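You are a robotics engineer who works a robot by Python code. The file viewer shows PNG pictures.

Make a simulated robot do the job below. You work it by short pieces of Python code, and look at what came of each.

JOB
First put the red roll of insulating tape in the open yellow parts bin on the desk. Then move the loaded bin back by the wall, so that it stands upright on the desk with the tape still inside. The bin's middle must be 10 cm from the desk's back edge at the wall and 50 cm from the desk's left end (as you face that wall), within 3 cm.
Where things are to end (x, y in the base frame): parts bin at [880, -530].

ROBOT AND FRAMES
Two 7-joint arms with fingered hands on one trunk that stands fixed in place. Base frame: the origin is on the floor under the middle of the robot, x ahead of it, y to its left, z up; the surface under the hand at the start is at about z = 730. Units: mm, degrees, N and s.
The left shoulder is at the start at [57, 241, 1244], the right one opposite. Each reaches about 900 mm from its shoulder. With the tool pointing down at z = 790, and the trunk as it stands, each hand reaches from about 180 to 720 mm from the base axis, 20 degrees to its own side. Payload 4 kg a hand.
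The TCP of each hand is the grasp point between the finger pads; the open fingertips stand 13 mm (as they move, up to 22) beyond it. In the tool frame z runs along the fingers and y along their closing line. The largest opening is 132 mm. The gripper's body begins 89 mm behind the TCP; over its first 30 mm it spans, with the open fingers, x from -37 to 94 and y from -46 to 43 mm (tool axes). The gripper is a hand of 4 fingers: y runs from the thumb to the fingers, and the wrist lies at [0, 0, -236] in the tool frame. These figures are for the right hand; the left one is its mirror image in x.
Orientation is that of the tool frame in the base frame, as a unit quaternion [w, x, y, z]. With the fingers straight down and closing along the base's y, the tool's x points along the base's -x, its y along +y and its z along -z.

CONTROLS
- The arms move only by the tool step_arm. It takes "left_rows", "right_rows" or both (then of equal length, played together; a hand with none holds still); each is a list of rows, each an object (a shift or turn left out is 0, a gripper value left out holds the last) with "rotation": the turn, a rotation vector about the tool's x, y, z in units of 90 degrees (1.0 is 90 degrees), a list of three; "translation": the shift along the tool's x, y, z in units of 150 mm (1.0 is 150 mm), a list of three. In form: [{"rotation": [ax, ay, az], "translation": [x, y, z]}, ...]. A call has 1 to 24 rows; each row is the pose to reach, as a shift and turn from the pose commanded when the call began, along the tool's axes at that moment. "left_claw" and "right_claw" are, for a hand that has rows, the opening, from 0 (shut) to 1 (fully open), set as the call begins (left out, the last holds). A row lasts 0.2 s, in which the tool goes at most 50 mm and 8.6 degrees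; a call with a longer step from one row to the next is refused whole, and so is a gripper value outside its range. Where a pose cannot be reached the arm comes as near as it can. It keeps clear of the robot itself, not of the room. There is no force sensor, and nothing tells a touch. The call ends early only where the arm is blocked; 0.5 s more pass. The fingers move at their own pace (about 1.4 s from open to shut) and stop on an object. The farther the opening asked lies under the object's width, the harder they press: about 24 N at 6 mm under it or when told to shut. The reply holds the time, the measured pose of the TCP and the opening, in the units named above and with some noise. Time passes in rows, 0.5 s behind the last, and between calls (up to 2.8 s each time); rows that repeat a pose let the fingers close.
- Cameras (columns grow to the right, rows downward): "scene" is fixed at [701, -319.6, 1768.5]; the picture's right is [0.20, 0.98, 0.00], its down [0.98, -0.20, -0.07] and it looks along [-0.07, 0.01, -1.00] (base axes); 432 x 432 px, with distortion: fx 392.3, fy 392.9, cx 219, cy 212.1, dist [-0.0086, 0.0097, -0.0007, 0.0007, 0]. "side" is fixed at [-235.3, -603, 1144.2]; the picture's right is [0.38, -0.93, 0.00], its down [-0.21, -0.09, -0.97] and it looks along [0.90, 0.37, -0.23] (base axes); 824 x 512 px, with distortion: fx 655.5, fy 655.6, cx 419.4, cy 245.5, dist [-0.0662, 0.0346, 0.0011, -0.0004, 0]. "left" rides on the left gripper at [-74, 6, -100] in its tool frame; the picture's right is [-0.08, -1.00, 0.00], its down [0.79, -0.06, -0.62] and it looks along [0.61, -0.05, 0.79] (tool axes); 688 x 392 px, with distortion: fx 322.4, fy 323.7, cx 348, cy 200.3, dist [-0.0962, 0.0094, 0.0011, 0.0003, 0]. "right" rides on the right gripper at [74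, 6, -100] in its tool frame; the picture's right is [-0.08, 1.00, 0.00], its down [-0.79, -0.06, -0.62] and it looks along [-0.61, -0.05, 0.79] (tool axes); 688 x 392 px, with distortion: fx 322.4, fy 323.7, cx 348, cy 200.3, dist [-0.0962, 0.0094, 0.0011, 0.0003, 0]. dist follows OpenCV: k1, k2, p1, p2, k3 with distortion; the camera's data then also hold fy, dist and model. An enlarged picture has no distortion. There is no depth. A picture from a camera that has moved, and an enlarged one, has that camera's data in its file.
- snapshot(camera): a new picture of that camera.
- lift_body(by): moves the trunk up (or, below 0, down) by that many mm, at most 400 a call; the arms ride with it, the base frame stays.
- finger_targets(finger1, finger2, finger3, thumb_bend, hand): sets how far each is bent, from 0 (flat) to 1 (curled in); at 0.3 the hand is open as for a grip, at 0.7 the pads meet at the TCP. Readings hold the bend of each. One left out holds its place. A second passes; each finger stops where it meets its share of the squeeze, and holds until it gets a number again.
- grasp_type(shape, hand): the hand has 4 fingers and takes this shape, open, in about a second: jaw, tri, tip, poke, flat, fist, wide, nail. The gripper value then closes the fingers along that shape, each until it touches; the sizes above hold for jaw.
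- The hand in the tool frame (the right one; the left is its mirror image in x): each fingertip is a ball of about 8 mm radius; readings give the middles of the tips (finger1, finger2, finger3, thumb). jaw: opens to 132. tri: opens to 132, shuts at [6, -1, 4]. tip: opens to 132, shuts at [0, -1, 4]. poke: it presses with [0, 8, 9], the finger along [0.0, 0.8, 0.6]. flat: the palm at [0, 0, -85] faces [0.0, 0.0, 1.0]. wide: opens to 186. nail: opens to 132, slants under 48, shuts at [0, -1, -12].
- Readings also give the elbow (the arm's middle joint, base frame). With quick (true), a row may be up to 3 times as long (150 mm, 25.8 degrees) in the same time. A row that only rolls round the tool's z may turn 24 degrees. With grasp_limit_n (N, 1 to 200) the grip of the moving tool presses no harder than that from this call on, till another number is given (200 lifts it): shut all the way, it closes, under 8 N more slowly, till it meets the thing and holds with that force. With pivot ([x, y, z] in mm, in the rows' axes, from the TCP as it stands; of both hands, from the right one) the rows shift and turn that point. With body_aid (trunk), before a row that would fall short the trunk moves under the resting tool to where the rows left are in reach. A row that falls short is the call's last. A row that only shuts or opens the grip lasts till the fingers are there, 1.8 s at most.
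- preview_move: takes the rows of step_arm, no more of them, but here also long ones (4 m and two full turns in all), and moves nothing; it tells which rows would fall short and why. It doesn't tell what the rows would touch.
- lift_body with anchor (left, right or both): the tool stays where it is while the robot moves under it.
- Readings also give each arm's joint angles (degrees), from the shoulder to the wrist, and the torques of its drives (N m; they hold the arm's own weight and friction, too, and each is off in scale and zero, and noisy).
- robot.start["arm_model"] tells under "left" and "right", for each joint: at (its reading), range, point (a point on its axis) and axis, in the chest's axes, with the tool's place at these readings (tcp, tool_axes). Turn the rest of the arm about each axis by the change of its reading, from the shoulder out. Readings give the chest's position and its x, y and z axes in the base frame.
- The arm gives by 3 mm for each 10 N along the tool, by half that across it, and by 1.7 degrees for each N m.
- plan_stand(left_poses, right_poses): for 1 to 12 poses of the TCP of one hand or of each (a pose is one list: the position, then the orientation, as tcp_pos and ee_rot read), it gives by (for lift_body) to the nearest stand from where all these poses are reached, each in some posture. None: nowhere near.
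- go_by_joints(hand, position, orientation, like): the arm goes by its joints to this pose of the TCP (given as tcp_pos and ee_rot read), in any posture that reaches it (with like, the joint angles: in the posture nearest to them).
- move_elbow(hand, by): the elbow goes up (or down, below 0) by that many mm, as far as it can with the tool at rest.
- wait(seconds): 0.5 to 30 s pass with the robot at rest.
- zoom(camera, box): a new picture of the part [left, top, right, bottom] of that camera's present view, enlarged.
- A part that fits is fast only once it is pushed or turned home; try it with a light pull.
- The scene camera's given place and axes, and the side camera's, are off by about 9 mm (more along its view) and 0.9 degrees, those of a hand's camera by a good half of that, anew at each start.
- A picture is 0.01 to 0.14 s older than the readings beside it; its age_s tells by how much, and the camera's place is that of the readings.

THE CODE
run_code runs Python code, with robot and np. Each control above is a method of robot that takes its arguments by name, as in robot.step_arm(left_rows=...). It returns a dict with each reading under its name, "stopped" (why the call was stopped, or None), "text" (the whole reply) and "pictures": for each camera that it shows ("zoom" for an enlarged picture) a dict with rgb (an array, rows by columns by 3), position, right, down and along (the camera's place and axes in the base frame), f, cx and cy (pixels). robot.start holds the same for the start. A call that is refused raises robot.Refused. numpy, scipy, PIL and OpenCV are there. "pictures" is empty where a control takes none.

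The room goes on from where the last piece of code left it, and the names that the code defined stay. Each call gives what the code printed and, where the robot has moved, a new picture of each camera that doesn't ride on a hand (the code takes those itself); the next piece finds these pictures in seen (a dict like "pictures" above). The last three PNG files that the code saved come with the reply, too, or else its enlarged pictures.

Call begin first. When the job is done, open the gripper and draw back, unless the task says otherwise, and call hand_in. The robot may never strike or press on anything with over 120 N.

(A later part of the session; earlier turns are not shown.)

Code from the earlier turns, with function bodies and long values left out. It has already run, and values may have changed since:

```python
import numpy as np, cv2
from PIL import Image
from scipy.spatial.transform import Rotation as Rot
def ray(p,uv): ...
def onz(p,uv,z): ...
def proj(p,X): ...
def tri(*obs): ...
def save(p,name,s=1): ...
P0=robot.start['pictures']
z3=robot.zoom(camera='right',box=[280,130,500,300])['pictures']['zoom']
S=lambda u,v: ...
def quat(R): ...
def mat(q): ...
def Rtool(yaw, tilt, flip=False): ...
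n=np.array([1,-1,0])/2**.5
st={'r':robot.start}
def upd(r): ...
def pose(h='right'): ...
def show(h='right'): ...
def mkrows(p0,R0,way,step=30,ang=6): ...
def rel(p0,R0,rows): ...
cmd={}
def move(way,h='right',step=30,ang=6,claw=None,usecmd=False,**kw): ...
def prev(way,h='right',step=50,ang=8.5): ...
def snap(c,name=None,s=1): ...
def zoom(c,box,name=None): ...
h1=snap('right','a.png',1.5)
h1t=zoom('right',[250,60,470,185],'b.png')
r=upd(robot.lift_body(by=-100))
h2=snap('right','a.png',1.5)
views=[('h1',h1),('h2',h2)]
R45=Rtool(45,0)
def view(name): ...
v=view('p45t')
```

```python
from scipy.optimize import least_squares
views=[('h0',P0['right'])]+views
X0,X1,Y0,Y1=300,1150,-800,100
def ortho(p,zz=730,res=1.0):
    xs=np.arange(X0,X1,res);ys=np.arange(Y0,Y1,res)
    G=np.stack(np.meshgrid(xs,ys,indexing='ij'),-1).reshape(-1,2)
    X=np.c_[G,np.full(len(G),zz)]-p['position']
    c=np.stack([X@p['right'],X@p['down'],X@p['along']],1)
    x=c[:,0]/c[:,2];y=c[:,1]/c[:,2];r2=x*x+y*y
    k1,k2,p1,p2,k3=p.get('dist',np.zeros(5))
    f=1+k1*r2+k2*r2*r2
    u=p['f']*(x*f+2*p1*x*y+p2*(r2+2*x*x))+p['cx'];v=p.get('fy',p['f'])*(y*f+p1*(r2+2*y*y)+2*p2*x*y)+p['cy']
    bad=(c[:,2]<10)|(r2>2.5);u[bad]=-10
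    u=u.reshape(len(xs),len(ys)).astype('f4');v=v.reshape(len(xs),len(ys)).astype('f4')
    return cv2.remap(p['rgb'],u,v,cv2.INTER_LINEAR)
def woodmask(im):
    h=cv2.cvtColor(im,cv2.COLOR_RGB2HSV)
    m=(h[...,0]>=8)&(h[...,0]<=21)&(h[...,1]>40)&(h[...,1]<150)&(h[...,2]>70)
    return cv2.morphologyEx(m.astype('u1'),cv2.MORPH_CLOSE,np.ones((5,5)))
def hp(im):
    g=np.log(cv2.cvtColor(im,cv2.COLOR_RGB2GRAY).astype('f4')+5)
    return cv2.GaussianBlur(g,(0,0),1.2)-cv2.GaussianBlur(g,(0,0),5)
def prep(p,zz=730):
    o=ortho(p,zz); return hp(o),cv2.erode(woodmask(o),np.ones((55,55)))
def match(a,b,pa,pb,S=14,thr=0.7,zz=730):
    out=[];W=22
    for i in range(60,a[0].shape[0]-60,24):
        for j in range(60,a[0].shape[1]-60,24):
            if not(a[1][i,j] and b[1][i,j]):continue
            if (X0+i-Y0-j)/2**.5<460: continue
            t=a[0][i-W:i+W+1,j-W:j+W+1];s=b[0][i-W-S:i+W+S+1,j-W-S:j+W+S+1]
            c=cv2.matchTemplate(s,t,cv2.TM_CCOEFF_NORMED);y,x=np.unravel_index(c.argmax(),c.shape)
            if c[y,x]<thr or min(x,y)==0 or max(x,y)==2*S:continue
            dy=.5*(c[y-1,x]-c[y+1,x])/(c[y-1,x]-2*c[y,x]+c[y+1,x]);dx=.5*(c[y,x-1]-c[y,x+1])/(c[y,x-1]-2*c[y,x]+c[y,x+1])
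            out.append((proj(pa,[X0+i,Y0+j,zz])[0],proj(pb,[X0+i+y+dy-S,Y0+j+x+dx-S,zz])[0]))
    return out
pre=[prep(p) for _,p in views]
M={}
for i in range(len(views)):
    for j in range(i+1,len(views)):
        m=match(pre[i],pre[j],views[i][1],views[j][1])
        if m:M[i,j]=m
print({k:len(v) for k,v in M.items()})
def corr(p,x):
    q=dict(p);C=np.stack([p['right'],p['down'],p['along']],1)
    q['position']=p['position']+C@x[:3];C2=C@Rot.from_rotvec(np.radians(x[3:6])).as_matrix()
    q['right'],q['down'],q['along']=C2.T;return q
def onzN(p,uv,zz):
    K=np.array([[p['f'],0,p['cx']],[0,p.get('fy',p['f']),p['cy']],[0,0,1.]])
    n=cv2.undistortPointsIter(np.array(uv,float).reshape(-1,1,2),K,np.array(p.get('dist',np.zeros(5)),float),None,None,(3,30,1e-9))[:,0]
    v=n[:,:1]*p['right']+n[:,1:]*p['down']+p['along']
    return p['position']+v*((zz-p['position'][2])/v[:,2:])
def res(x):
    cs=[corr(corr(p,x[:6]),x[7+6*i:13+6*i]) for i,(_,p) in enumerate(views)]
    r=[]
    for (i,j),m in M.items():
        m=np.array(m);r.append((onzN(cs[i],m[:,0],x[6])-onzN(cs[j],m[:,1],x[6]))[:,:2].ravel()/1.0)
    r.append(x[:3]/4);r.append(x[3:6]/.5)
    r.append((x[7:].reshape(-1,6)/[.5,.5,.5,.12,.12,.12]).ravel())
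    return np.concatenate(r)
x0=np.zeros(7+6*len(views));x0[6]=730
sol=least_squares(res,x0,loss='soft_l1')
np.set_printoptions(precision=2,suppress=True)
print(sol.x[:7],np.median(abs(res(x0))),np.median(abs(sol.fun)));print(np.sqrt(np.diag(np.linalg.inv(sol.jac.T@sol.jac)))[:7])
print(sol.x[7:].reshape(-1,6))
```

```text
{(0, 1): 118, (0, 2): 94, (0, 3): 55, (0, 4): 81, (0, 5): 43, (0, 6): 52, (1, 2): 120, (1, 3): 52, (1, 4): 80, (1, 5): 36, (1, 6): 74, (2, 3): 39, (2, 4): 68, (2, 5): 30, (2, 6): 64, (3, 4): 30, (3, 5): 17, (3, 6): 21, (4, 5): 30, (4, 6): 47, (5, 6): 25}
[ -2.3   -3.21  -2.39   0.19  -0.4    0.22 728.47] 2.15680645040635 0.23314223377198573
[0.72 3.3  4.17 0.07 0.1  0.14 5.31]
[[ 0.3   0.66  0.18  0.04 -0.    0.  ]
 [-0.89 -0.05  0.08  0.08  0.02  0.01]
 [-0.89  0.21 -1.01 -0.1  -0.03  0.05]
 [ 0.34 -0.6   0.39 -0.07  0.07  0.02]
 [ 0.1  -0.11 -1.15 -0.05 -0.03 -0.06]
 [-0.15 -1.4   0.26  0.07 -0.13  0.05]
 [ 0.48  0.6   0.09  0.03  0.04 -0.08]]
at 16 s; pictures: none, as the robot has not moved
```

```python
def res2(y):
    x=y.copy(); return np.r_[res(x),(x[6]-730)/2.5]
sol=least_squares(res2,sol.x,loss='soft_l1'); hc=sol.x[:6]; ZD=sol.x[6]; print(sol.x[:7])
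V={n:corr(corr(p,hc),sol.x[7+6*i:13+6*i]) for i,(n,p) in enumerate(views)}
U=lambda u,v,s=1.5:((u+.5)/s-.5,(v+.5)/s-.5)
z3c=corr(z3,hc);h1c=corr(h1t,hc)
T=tri((z3c,(479,102)),(h1c,(350,169)),(V['h2'],U(549,231)),(V['p45t'],U(530,122)),(V['m45'],U(588,15)));print('tape',T)
print('dia',np.linalg.norm(onz(V['p45t'],U(463,122),T[0][2])-onz(V['p45t'],U(598,122),T[0][2])))
B={}
B['FR']=tri((V['m45'],U(445,320)),(V['p45'],U(581,7)))
B['FL']=tri((V['m45'],U(636,312)),(V['p45'],U(586,259)),(V['p45t'],U(214,247)),(z3c,(374,266)))
B['BR']=tri((V['m45'],U(484,485)),(V['p45'],U(152,69)),(z3c,(148,315)))
B['BL']=tri((V['m45'],U(622,480)),(z3c,(243,363)),(V['h1'],U(361,420)))
for k,v in B.items():print(k,v, 'n',v[0]@n,'a',v[0]@np.array([1,1,0])/2**.5)
# ortho at rim height
def orthoN(p,zz,c,half=(130,100),s=4):
    nn=np.array([1,-1,0])/2**.5;aa=np.array([1,1,0])/2**.5
    I,J=np.meshgrid(np.arange(-half[0],half[0],1/s),np.arange(-half[1],half[1],1/s),indexing='ij')
    X=((c[0]+I)[...,None]*nn+(c[1]+J)[...,None]*aa+[0,0,zz]).reshape(-1,3)
    uv=proj(p,X).reshape(*I.shape,2).astype('f4')
    im=cv2.remap(p['rgb'],uv[...,0],uv[...,1],cv2.INTER_CUBIC)
    for k in range(int((c[0]-half[0])//20*20+20),int(c[0]+half[0]),20):
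        y=int((k-c[0]+half[0])*s);cv2.line(im,(0,y),(im.shape[1],y),(0,0,255),1);cv2.putText(im,str(k),(0,y-2),0,.45,(0,0,0),1)
    for k in range(int((c[1]-half[1])//20*20+20),int(c[1]+half[1]),20):
        x=int((k-c[1]+half[1])*s);cv2.line(im,(x,0),(x,im.shape[0]),(0,0,255),1);cv2.putText(im,str(k),(x+2,12),0,.45,(0,0,0),1)
    return im
Image.fromarray(np.hstack([orthoN(V[k],805,(800,170),(110,80),3) for k in('m45','p45','y0')])).save('a.png')
```

```text
[ -2.3   -2.44  -3.36   0.19  -0.4    0.22 729.73]
tape (array([ 549.49, -273.2 ,  746.68]), [0.5, 1.6, 0.3, 1.2, 1.3])
dia 62.28978332172407
FR (array([ 583.65, -426.51,  804.1 ]), [0.9, 0.9]) n 714.2918938721848 a 111.11444785031789
FL (array([ 655.48, -355.04,  806.21]), [0.8, 0.8, 0.6, 0.7]) n 714.5448424274181 a 212.44116870529666
BR (array([ 697.3 , -539.66,  805.87]), [0.5, 0.4, 0.7]) n 874.6648113090716 a 111.46376869125369
BL (array([ 768.08, -467.17,  805.69]), [1.2, 0.5, 1.6]) n 873.4509160369901 a 212.77194986625588
at 16 s; pictures: a.png
```

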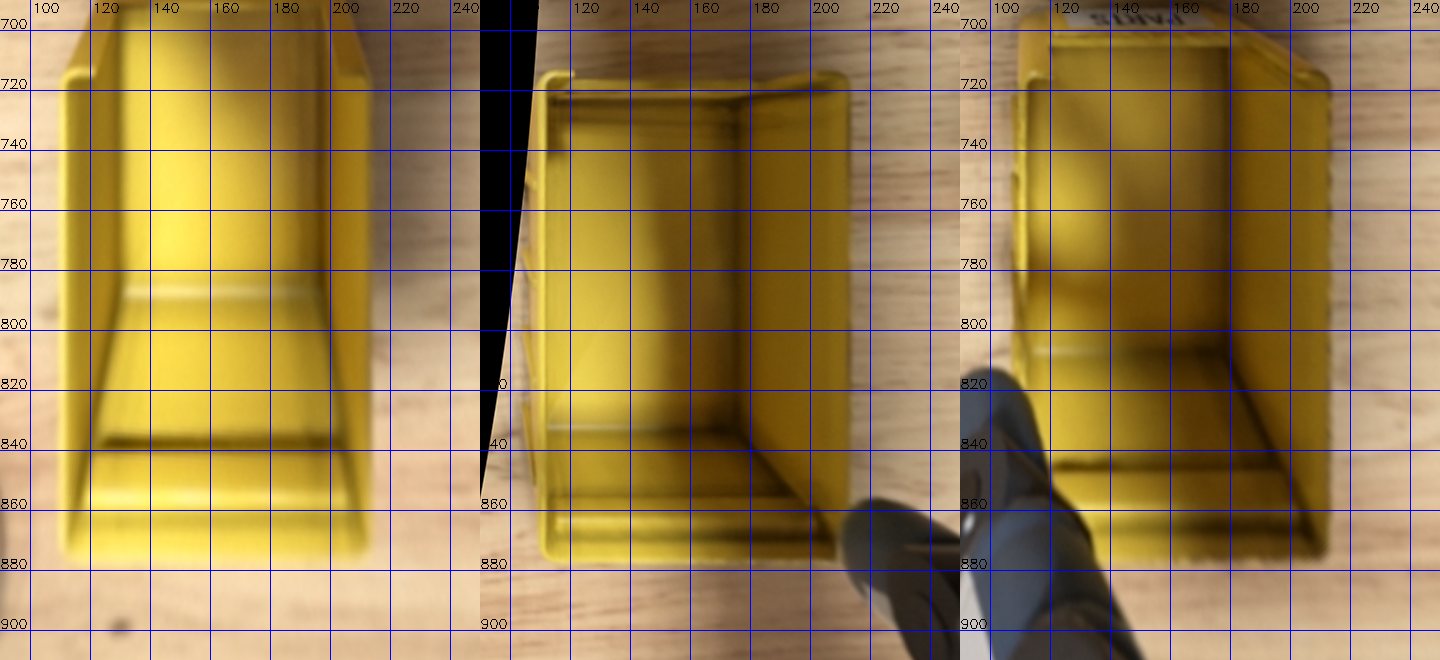

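```python
aa=np.array([1,1,0])/2**.5
NA=lambda N,A,Z:N*n+A*aa+np.array([0,0,Z])
for g in (100,58,85):
    r=move([([549.5,-273.2,850],R45)]*1+[([549.5,-273.2,850],R45)]*3,claw=g/132)
    print(g,r['right_finger_gap'],r['right_fingertips'],r['right_bend'])
    if g==100: zoom('side',[320,140,540,340],'a.png')
    if g==58: zoom('side',[320,140,540,340],'b.png')
v=snap('right','c.png',1.5)
```

```text
right t 17.2 stop None pos [549.4, -274.0, 850.6] q [-0.002, -0.382, 0.924, 0.0] gap 100.4 
  J [146.5, -14.8, -18.2, 107.3, -138.2, 36.0, 7.1] elbow [374.4, -160.6, 1329.0] 
  T [20.73, 0.73, -1.54, -4.62, 0.07, -0.01, 0.06] chest [91.9, 0.2, 1128.0]
100 100.4 [[22.7, 57.1, 5.8], [0.4, 56.7, 5.2], [-23.0, 57.3, 5.1], [0.3, -59.0, 4.0]] [0.4, 0.4, 0.4, 0.39]
right t 18.6 stop None pos [548.5, -271.7, 850.0] q [-0.002, -0.382, 0.924, 0.0] gap 57.6 
  J [146.4, -15.0, -18.1, 107.3, -138.1, 36.0, 7.2] elbow [376.4, -159.9, 1329.6] 
  T [20.67, 1.17, -1.78, -4.17, 0.08, -0.04, 0.0] chest [91.9, 0.3, 1128.0]
58 57.6 [[22.5, 35.7, 5.5], [-0.2, 35.3, 5.2], [-23.1, 36.4, 4.8], [-0.3, -39.8, 3.2]] [0.53, 0.53, 0.53, 0.52]
right t 19.5 stop None pos [549.2, -275.3, 849.0] q [0.002, -0.385, 0.923, 0.001] gap 81.5 
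  J [146.4, -14.5, -17.9, 107.3, -138.0, 35.5, 6.4] elbow [375.3, -165.5, 1329.3] 
  T [20.72, 0.75, -1.43, -4.48, 0.06, -0.03, 0.09] chest [92.0, 0.1, 1128.0]
85 81.5 [[22.9, 49.7, 5.8], [0.6, 50.1, 4.6], [-23.4, 49.9, 5.1], [-0.3, -52.6, 4.2]] [0.45, 0.45, 0.45, 0.46]
at 20 s; pictures: scene, side, a.png, b.png, c.png
```

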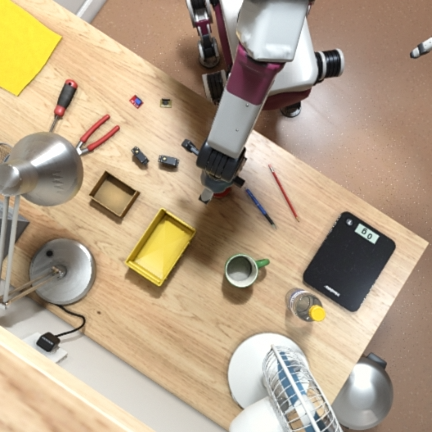

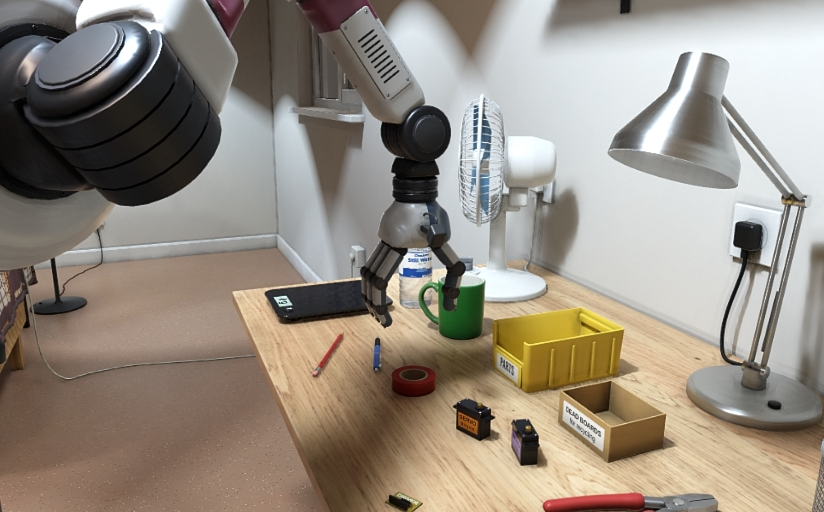

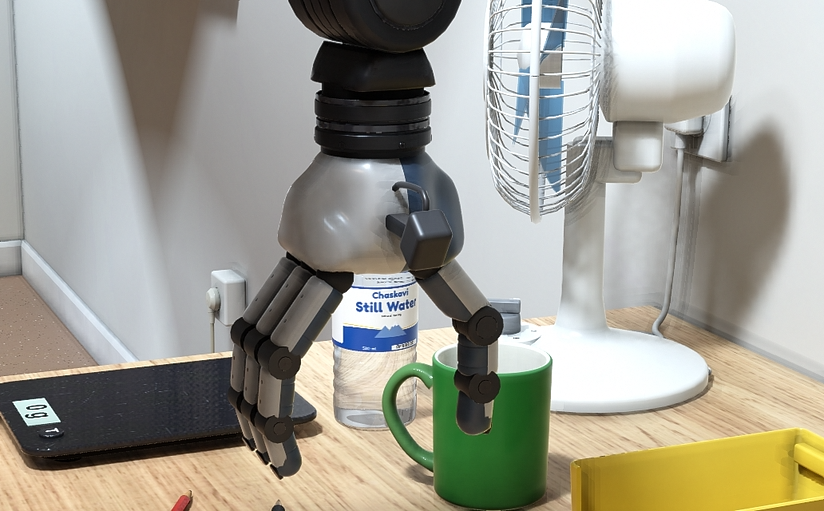

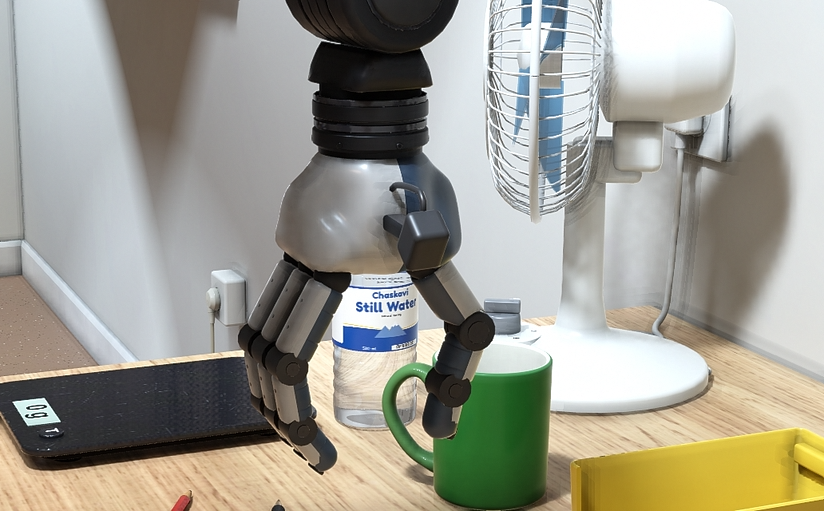

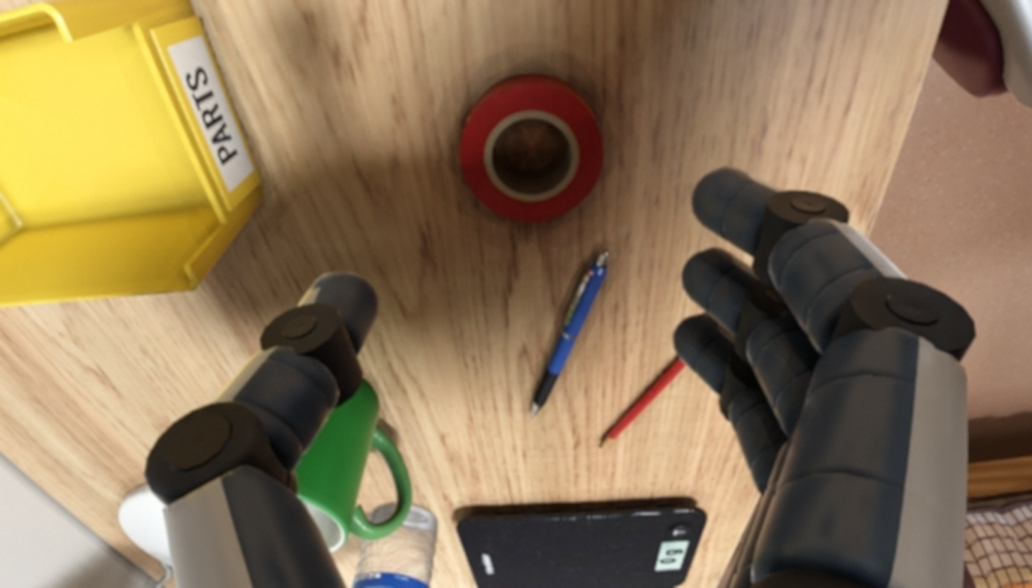

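```python
r=move([([549.5,-273.2,785],R45)]*3,claw=92/132,step=20)
def hsnap():
    return corr(snap('right'),hc)
def overlay(p,name,extra=[],s=1.5):
    im=cv2.resize(p['rgb'],None,fx=s,fy=s,interpolation=cv2.INTER_CUBIC)
    t,R=pose()
    for f in st['r']['right_fingertips']:
        X=t+R@np.array(f);uv=(proj(p,X)[0]+.5)*s-.5;d=(X-p['position'])@p['along']
        cv2.circle(im,(int(uv[0]),int(uv[1])),int(8*p['f']/d*s),(0,255,0),1)
    for L in extra:
        uv=((proj(p,L)+.5)*s-.5).astype(np.int32);cv2.polylines(im,[uv],True,(0,0,255),1)
    Image.fromarray(im).save(name)
circ=lambda c,rr:np.array([[c[0]+rr*np.cos(a),c[1]+rr*np.sin(a),c[2]] for a in np.linspace(0,6.283,40)])
v=hsnap(); overlay(v,'a.png',[circ([549.5,-273.2,748],31)])
zoom('side',[350,270,560,420],'b.png')
print('front wall top', tri((V['m45'],U(468,278)),(V['p45'],U(577,46))), tri((V['m45'],U(608,274)),(V['p45'],U(574,212)),(V['p45t'],U(238,184))))
```

```text
right t 21.1 stop None pos [549.4, -270.1, 785.5] q [0.001, -0.381, 0.924, -0.002] gap 88.3 
  J [137.9, -12.0, -15.4, 104.8, -135.1, 28.1, 4.9] elbow [406.5, -177.1, 1291.0] 
  T [22.29, 0.89, -1.34, -3.42, 0.1, 0.0, 0.07] chest [92.2, 0.3, 1128.3]
front wall top (array([ 591.66, -414.74,  773.26]), [3.4, 3.4]) (array([ 650.05, -362.64,  771.11]), [1.0, 2.6, 2.3])
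at 21 s; pictures: scene, side, a.png, b.png
```

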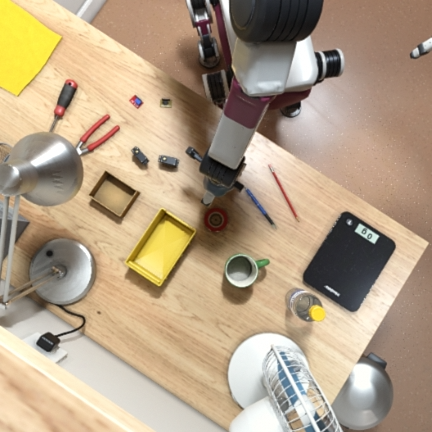

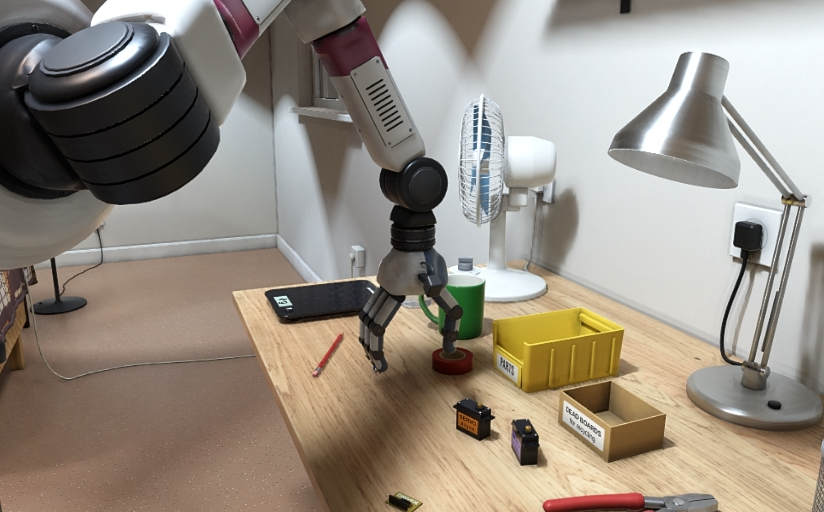

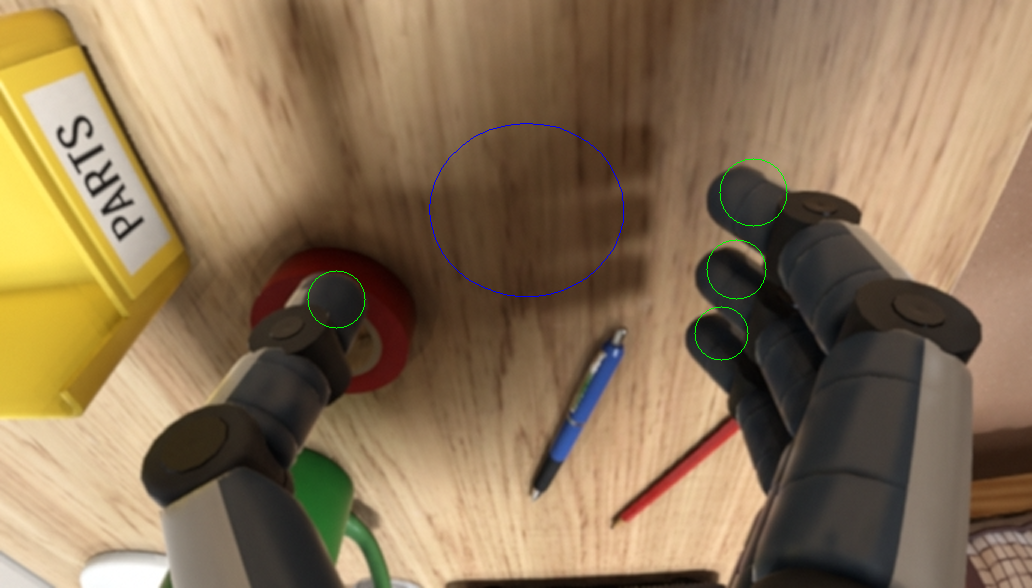

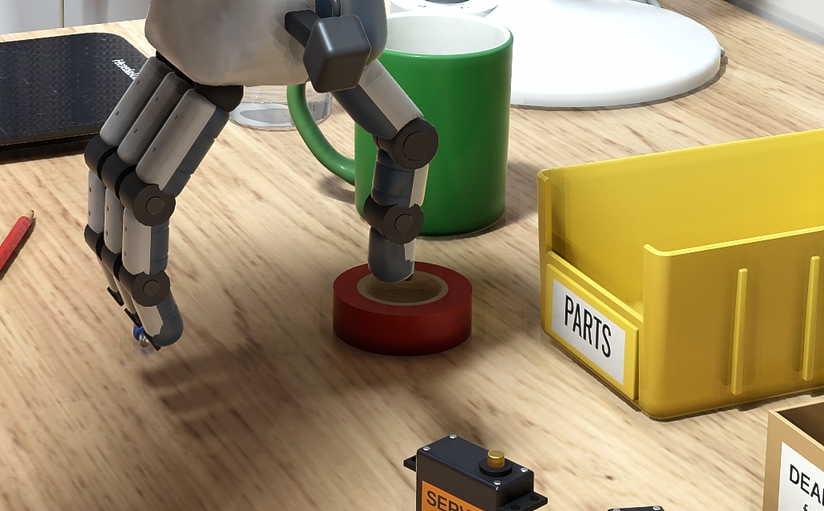

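```python
va=v
r=move([([549.5,-273.2,860],R45)],usecmd=True)
v1=hsnap(); upd(robot.wait(seconds=2)); v2=hsnap()
def tapefit(p,zt=748):
    # the pale core ring on the top face
    im=p['rgb'];h=cv2.cvtColor(im,cv2.COLOR_RGB2HSV)
    m=(((h[...,0]<6)|(h[...,0]>170))&(h[...,1]>150)&(h[...,2]>40)).astype('u1')
    cs,hi=cv2.findContours(m,cv2.RETR_CCOMP,cv2.CHAIN_APPROX_NONE)
    out=[]
    for c,q in zip(cs,hi[0]):
        if q[3]>=0 and len(c)>60:
            X=onzN(p,c[:,0].astype(float),zt)[:,:2]
            s=np.linalg.lstsq(np.c_[2*X,np.ones(len(X))],(X**2).sum(1),rcond=None)[0]
            rr=np.sqrt(s[2]+s[0]**2+s[1]**2);out.append((s[:2],round(rr,1),round(np.std(np.linalg.norm(X-s[:2],axis=1)),2)))
    return out
print(tapefit(V['p45t']),tapefit(v1),tapefit(v2))
save(v2,'a.png',1.5)
zoom('scene',[100,130,300,330],'b.png')
```

```text
right t 22.1 stop None pos [548.7, -269.8, 859.4] q [0.002, -0.38, 0.925, -0.001] gap 88.3 
  J [147.8, -15.5, -18.2, 107.7, -138.1, 36.9, 7.5] elbow [367.9, -156.5, 1332.8] 
  T [21.45, 0.72, -2.12, -4.32, 0.01, 0.08, 0.07] chest [92.3, 0.2, 1127.8]
[(array([ 549.12, -273.27]), np.float64(21.2), np.float64(0.18))] [(array([ 637.95, -299.79]), np.float64(21.4), np.float64(0.26))] [(array([ 637.83, -299.59]), np.float64(21.4), np.float64(0.23))]
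at 24 s; pictures: scene, side, a.png, b.png
```

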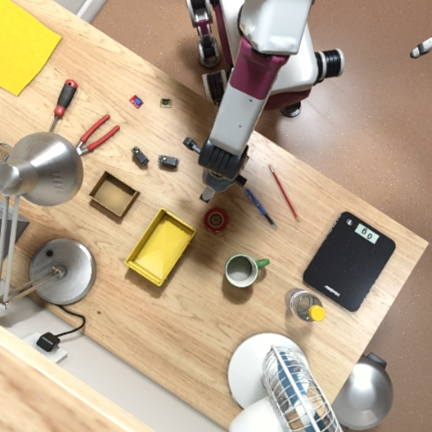

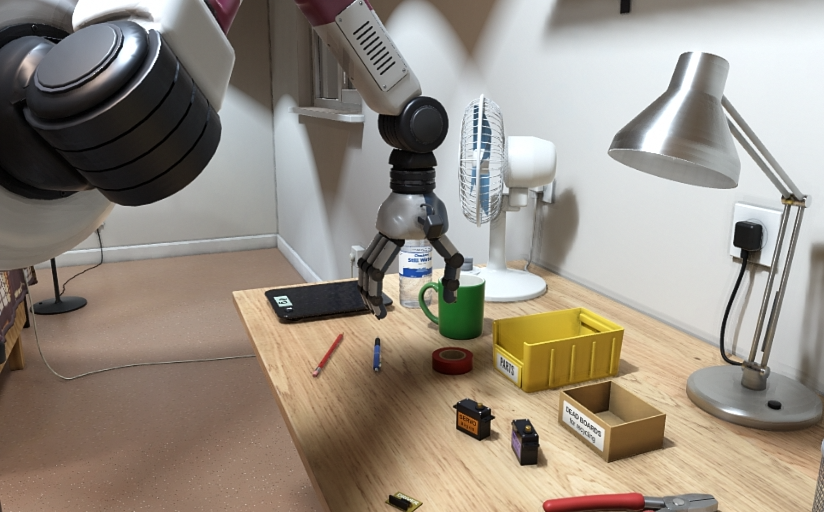

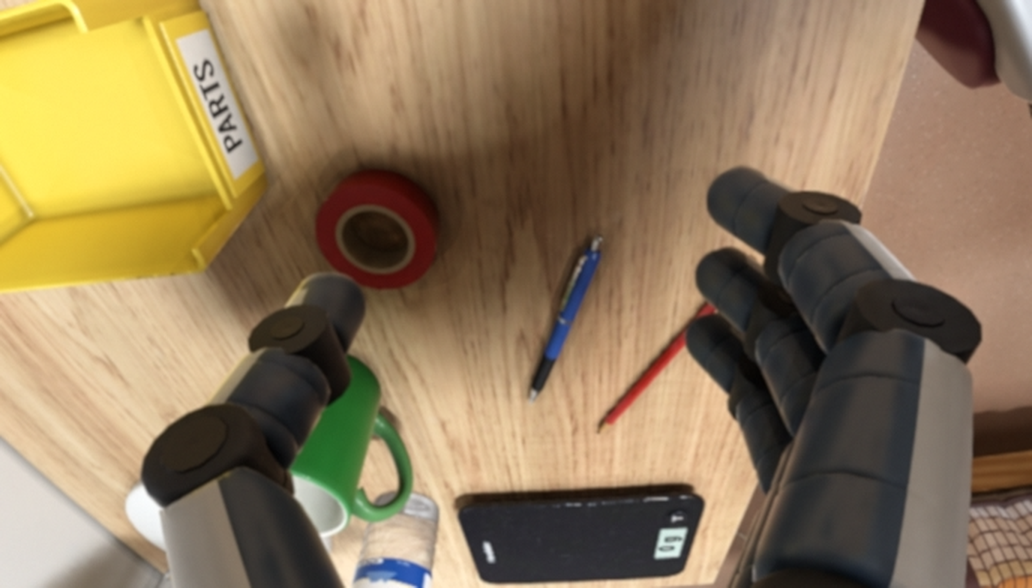

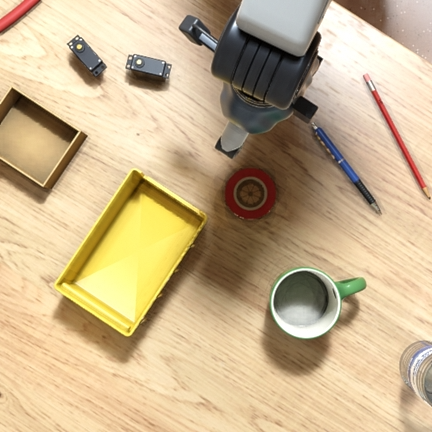

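```python
# take the measured pose as the commanded one from here on
cmd['right']=(np.array([549.0,-270.0,859.8]),cmd['right'][1])
R65=Rtool(65,0); TP=np.array([637.9,-299.7])
r=move([([*TP,860],R65),([*TP,800],R65),([*TP,800],R65)],usecmd=True,step=20)
v=hsnap(); print(tapefit(v)); overlay(v,'a.png',[circ([*TP,748],31)])
zoom('side',[350,270,560,420],'b.png')
```

```text
right t 26.2 stop None pos [638.3, -301.2, 800.9] q [0.001, -0.537, 0.844, -0.001] gap 88.3 
  J [129.9, -9.0, -21.9, 81.9, -143.9, 42.7, -5.4] elbow [425.5, -197.9, 1251.5] 
  T [24.73, 0.1, -1.35, -4.7, 0.16, -0.14, 0.01] chest [89.9, 0.0, 1129.3]
[(array([ 638.2, -297.8]), np.float64(21.3), np.float64(0.17))]
at 26 s; pictures: scene, side, a.png, b.png
```

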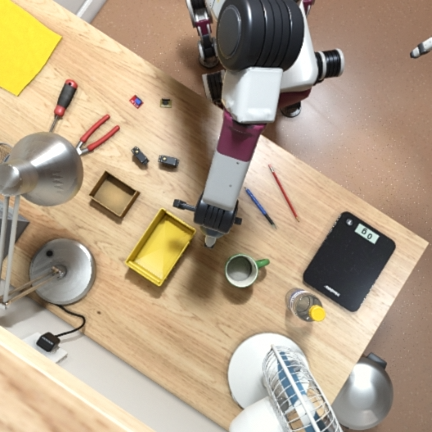

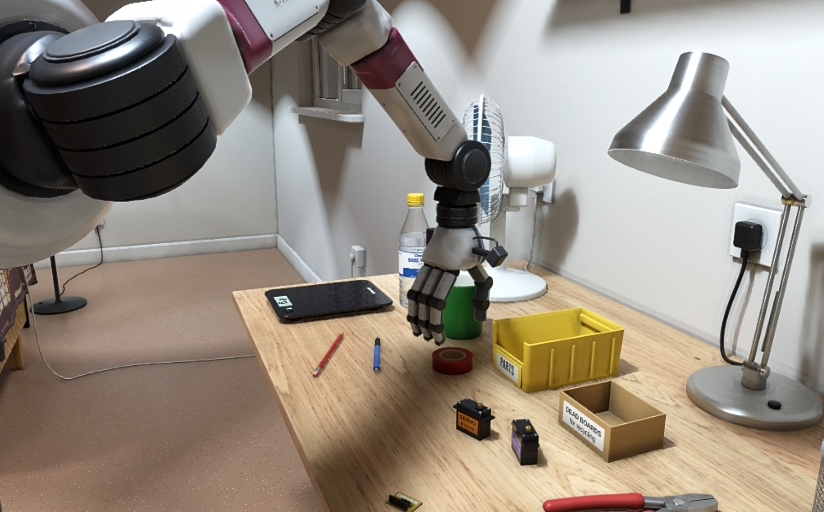

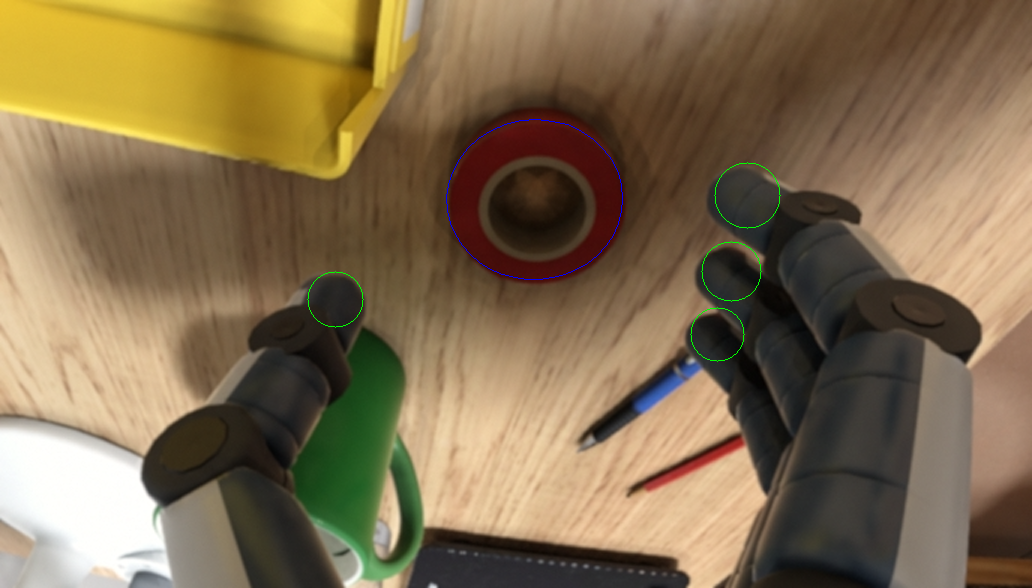

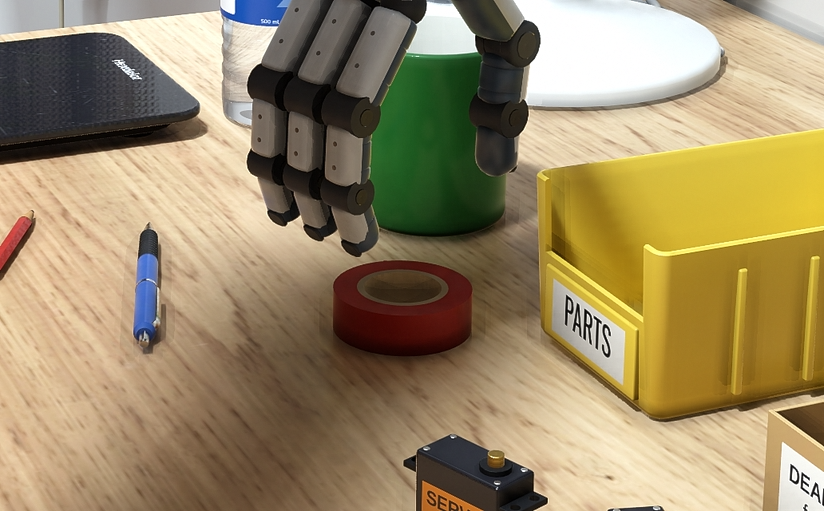

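```python
G=np.array([637.0,-297.0])
r=move([([*G,770],R65),([*G,770],R65)],usecmd=True,step=15)
v=hsnap(); f=tapefit(v); print(f)
if f and np.linalg.norm(f[0][0]-[638,-298.5])<4:
    r=move([([*G,745.5],R65),([*G,745.5],R65)],usecmd=True,step=8)
v=hsnap(); print(tapefit(v)); overlay(v,'a.png',[circ([*TP,748],31)])
zoom('side',[370,300,520,410],'b.png')
```

```text
right t 27.3 stop None pos [635.8, -298.5, 770.7] q [0.001, -0.537, 0.844, -0.001] gap 88.3 
  J [126.3, -8.8, -21.4, 80.7, -142.6, 40.2, -5.8] elbow [434.0, -200.1, 1231.5] 
  T [24.33, 0.52, -1.46, -4.34, 0.16, -0.14, 0.02] chest [90.0, 0.1, 1129.2]
[(array([ 637.33, -298.57]), np.float64(21.1), np.float64(0.16))]
right t 28.6 stop None pos [636.5, -297.8, 745.4] q [0.001, -0.537, 0.844, -0.001] gap 88.3 
  J [123.1, -8.4, -21.2, 78.8, -141.7, 38.7, -6.1] elbow [439.9, -204.5, 1213.7] 
  T [24.3, 0.51, -1.22, -4.58, 0.18, -0.09, 0.01] chest [90.0, 0.0, 1129.3]
[(array([ 638.54, -298.39]), np.float64(21.2), np.float64(0.14))]
at 29 s; pictures: scene, side, a.png, b.png
```

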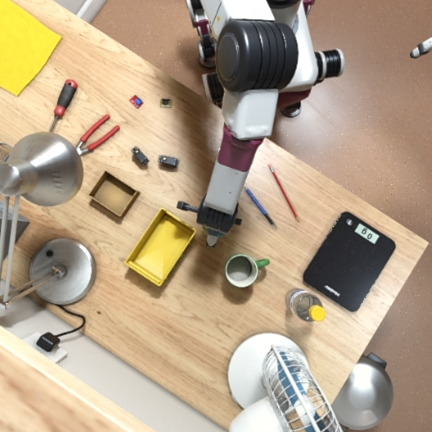

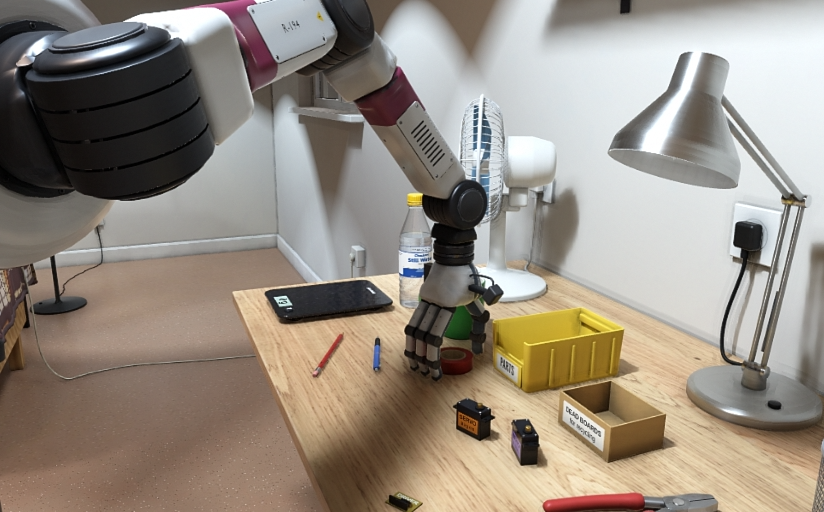

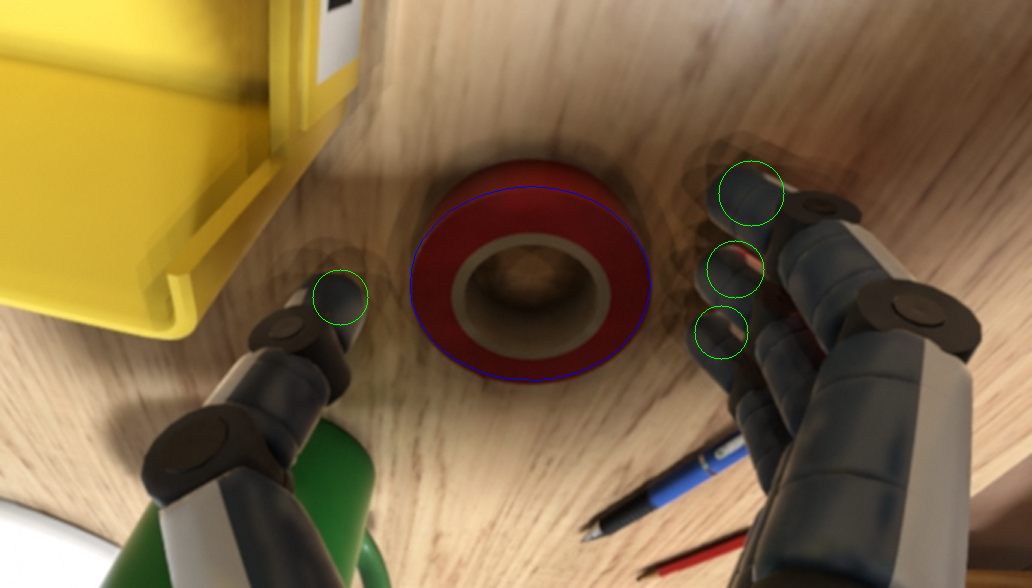

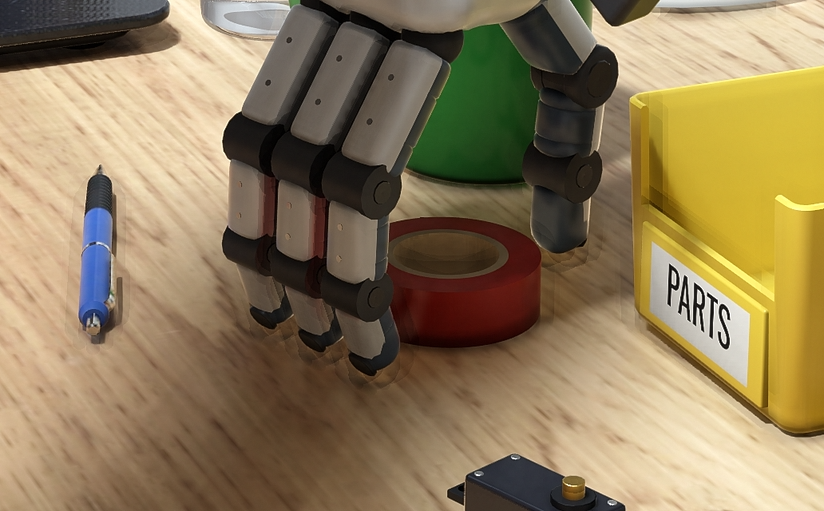

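```python
r=move([([*G,745.5],R65)]*6,usecmd=True,claw=0.0,grasp_limit_n=12)
print(r['right_fingertips'])
r=move([([*G,768],R65)],usecmd=True,step=8)
print(r['right_fingertips'])
v=hsnap(); print(tapefit(v,748+22.5)); overlay(v,'a.png')
zoom('side',[370,290,520,400],'b.png')
```

```text
right t 31.6 stop None pos [637.4, -297.8, 746.5] q [0.001, -0.537, 0.844, -0.001] gap 50.7 
  J [123.0, -8.4, -21.2, 78.8, -141.7, 38.7, -6.1] elbow [439.9, -204.5, 1213.7] 
  T [25.77, 0.42, -1.46, -5.01, 0.07, 0.01, 0.01] chest [90.2, 0.0, 1129.2]
[[23.6, 27.7, 4.5], [-0.3, 33.5, 5.0], [-22.7, 21.9, 4.8], [0.2, -40.8, 2.7]]
right t 32.6 stop None pos [636.9, -298.0, 768.5] q [0.001, -0.536, 0.844, -0.001] gap 50.5 
  J [125.8, -8.5, -21.0, 80.4, -143.1, 39.9, -5.4] elbow [431.1, -202.5, 1234.2] 
  T [26.0, -0.03, -1.52, -4.83, 0.06, 0.1, 0.0] chest [88.9, 1.2, 1130.6]
[[23.6, 27.7, 5.2], [-0.3, 33.5, 5.0], [-22.7, 21.9, 4.8], [0.2, -40.8, 2.7]]
[(array([ 641.29, -299.49]), np.float64(21.4), np.float64(0.18))]
at 33 s; pictures: scene, side, a.png, b.png
```

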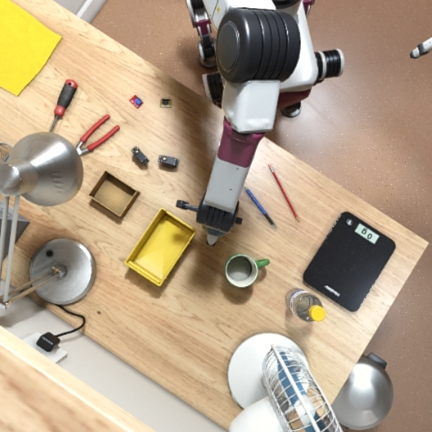

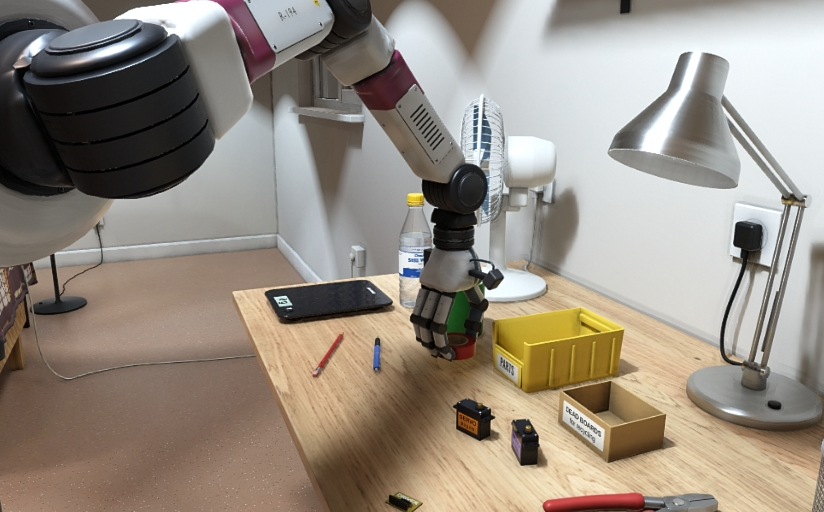

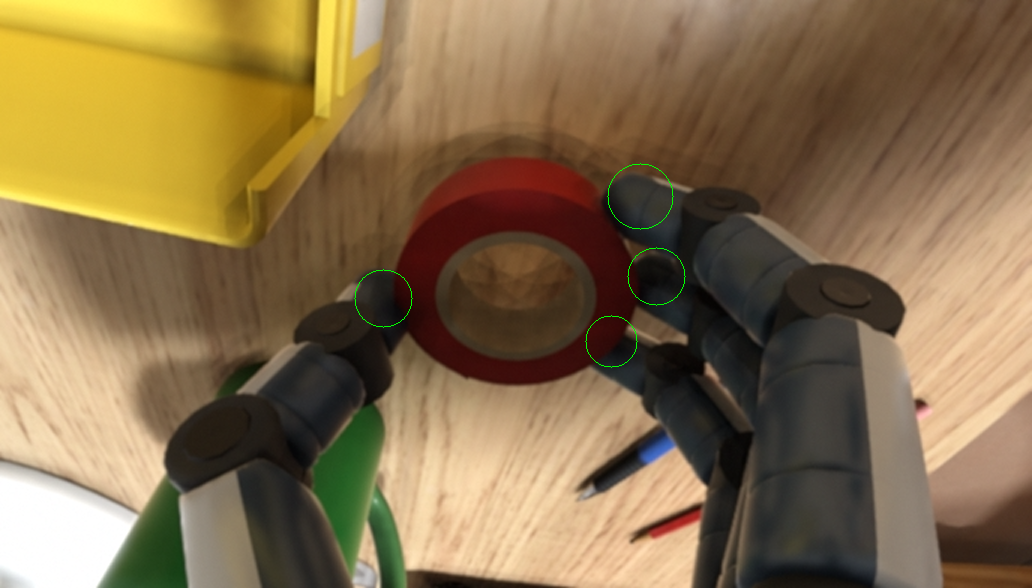

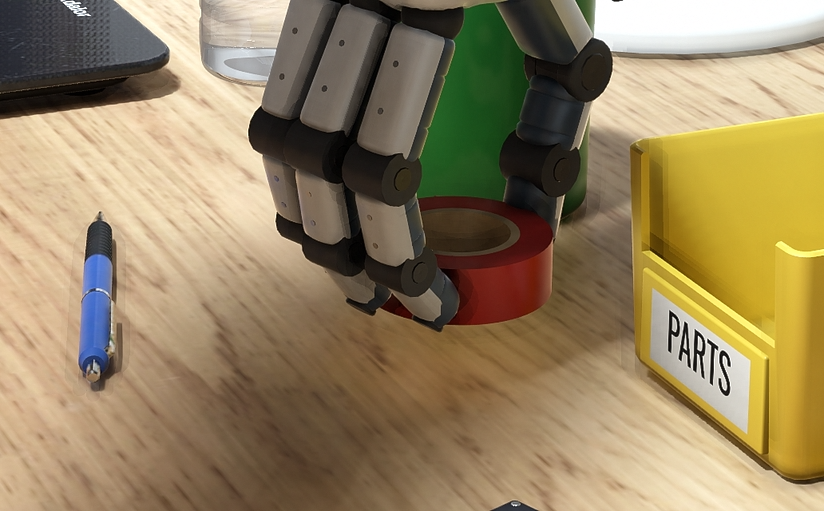

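```python
def toolpt(p,uv,x):
    t,R=pose();o,d=ray(p,uv);o=R.T@(o-t);d=R.T@d;return o+d*(x-o[0])/d[0]
for nm,uv,x in (('f1 PIP',(846,292),33),('f1 PIP outer',(904,310),33),('f1 DIP',(722,203),32),('f1 DIP outer',(760,212),32),('th PIP',(217,435),12),('th PIP outer',(165,455),12),('th DIP',(327,322),11),('th DIP outer',(295,335),11)):
    print(nm,toolpt(v,U(*uv),x))
Pb=NA(787,161.5,850)
r=move([([*G,850],R65),(Pb,R45),(Pb,R45)],usecmd=True,step=20,ang=4)
rim=np.array([NA(713,110,805),NA(713,213,805),NA(877,213,805),NA(877,110,805)])
v=hsnap(); overlay(v,'a.png',[rim])
zoom('side',[450,250,660,400],'b.png')
```

```text
f1 PIP [ 33.    47.14 -47.32]
f1 PIP outer [ 33.    53.24 -52.05]
f1 DIP [ 32.    39.01 -16.42]
f1 DIP outer [ 32.    44.84 -20.82]
th PIP [ 12.   -56.47 -50.81]
th PIP outer [ 12.   -64.78 -55.02]
th DIP [ 11.   -45.95 -19.49]
th DIP outer [ 11.   -52.19 -23.34]
right t 35.9 stop None pos [672.0, -442.4, 851.2] q [0.003, -0.383, 0.924, -0.002] gap 50.5 
  J [125.0, 2.7, -36.5, 62.6, -141.1, 59.3, 5.4] elbow [437.9, -275.5, 1228.1] 
  T [26.35, -0.68, -2.2, -5.81, 0.11, -0.1, 0.02] chest [90.9, 0.0, 1128.1]
at 36 s; pictures: scene, side, a.png, b.png
```

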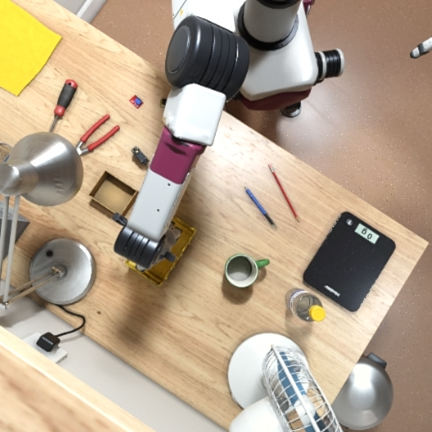

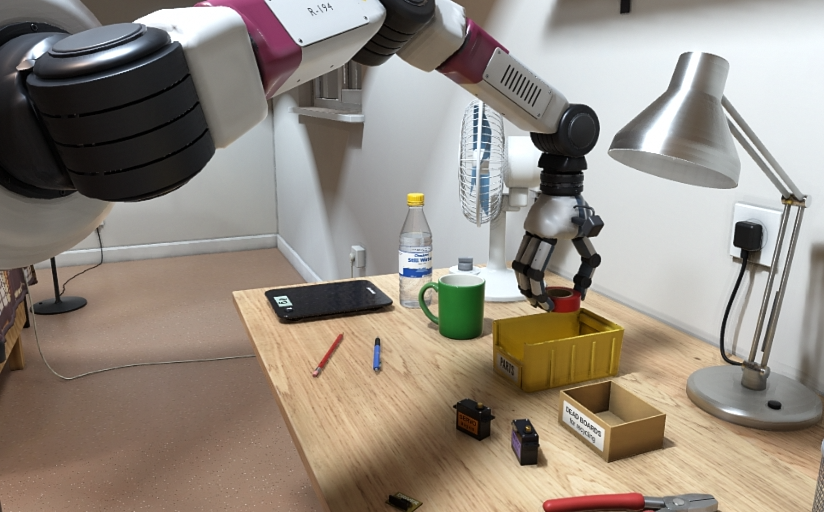

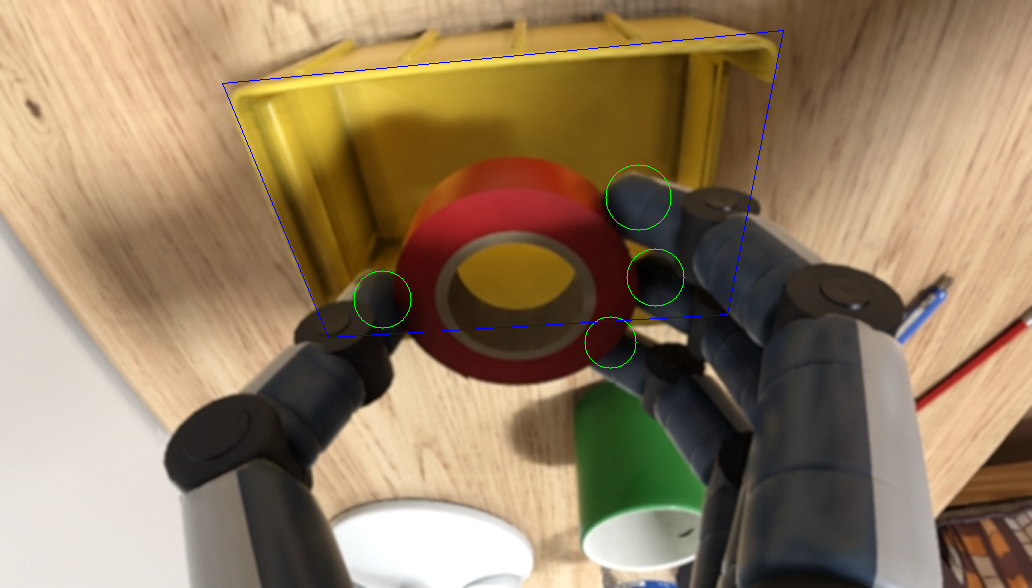

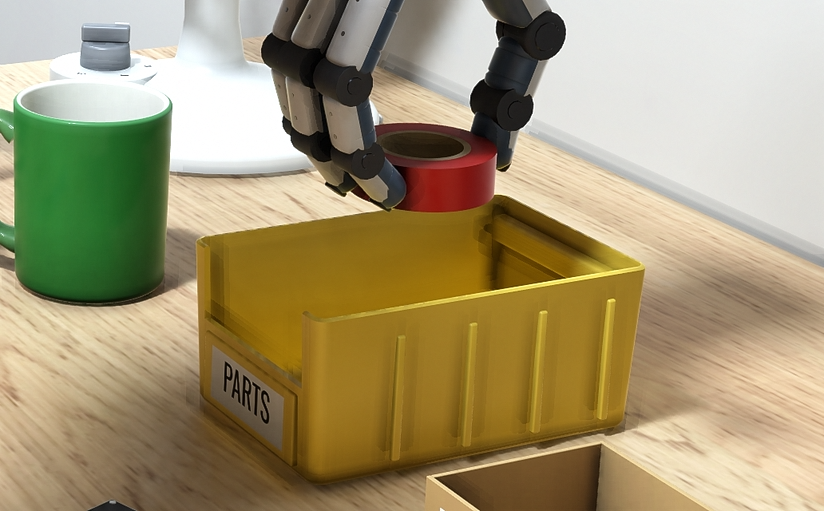

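```python
Pb=NA(783,161,790)
r=move([(Pb,R45),(Pb,R45)],usecmd=True,step=12)
v=hsnap(); overlay(v,'a.png',[rim])
print(pose()[0]@n,pose()[0]@aa)
Pb=NA(783,161,760)
r=move([(Pb,R45),(Pb,R45)],usecmd=True,step=8)
v=hsnap(); overlay(v,'b.png',[rim])
print(pose()[0]@n,pose()[0]@aa)
zoom('side',[450,250,660,400],'c.png')
```

```text
right t 37.7 stop None pos [665.9, -439.1, 790.5] q [0.003, -0.383, 0.924, -0.001] gap 50.5 
  J [118.1, 3.9, -34.0, 60.7, -139.7, 54.3, 5.3] elbow [444.0, -282.2, 1191.8] 
  T [25.9, -0.83, -1.75, -5.7, 0.07, -0.11, 0.03] chest [88.4, -0.3, 1132.5]
781.352993211135 160.37181797310893
right t 38.9 stop None pos [667.2, -439.9, 759.0] q [0.002, -0.383, 0.924, -0.001] gap 50.4 
  J [114.0, 4.7, -33.5, 57.7, -138.6, 53.0, 5.5] elbow [446.7, -280.7, 1167.3] 
  T [27.19, -0.41, -1.8, -5.15, 0.15, -0.15, 0.03] chest [88.8, -0.2, 1132.4]
782.8379174516267 160.72537136370227
at 39 s; pictures: scene, side, a.png, b.png, c.png
```

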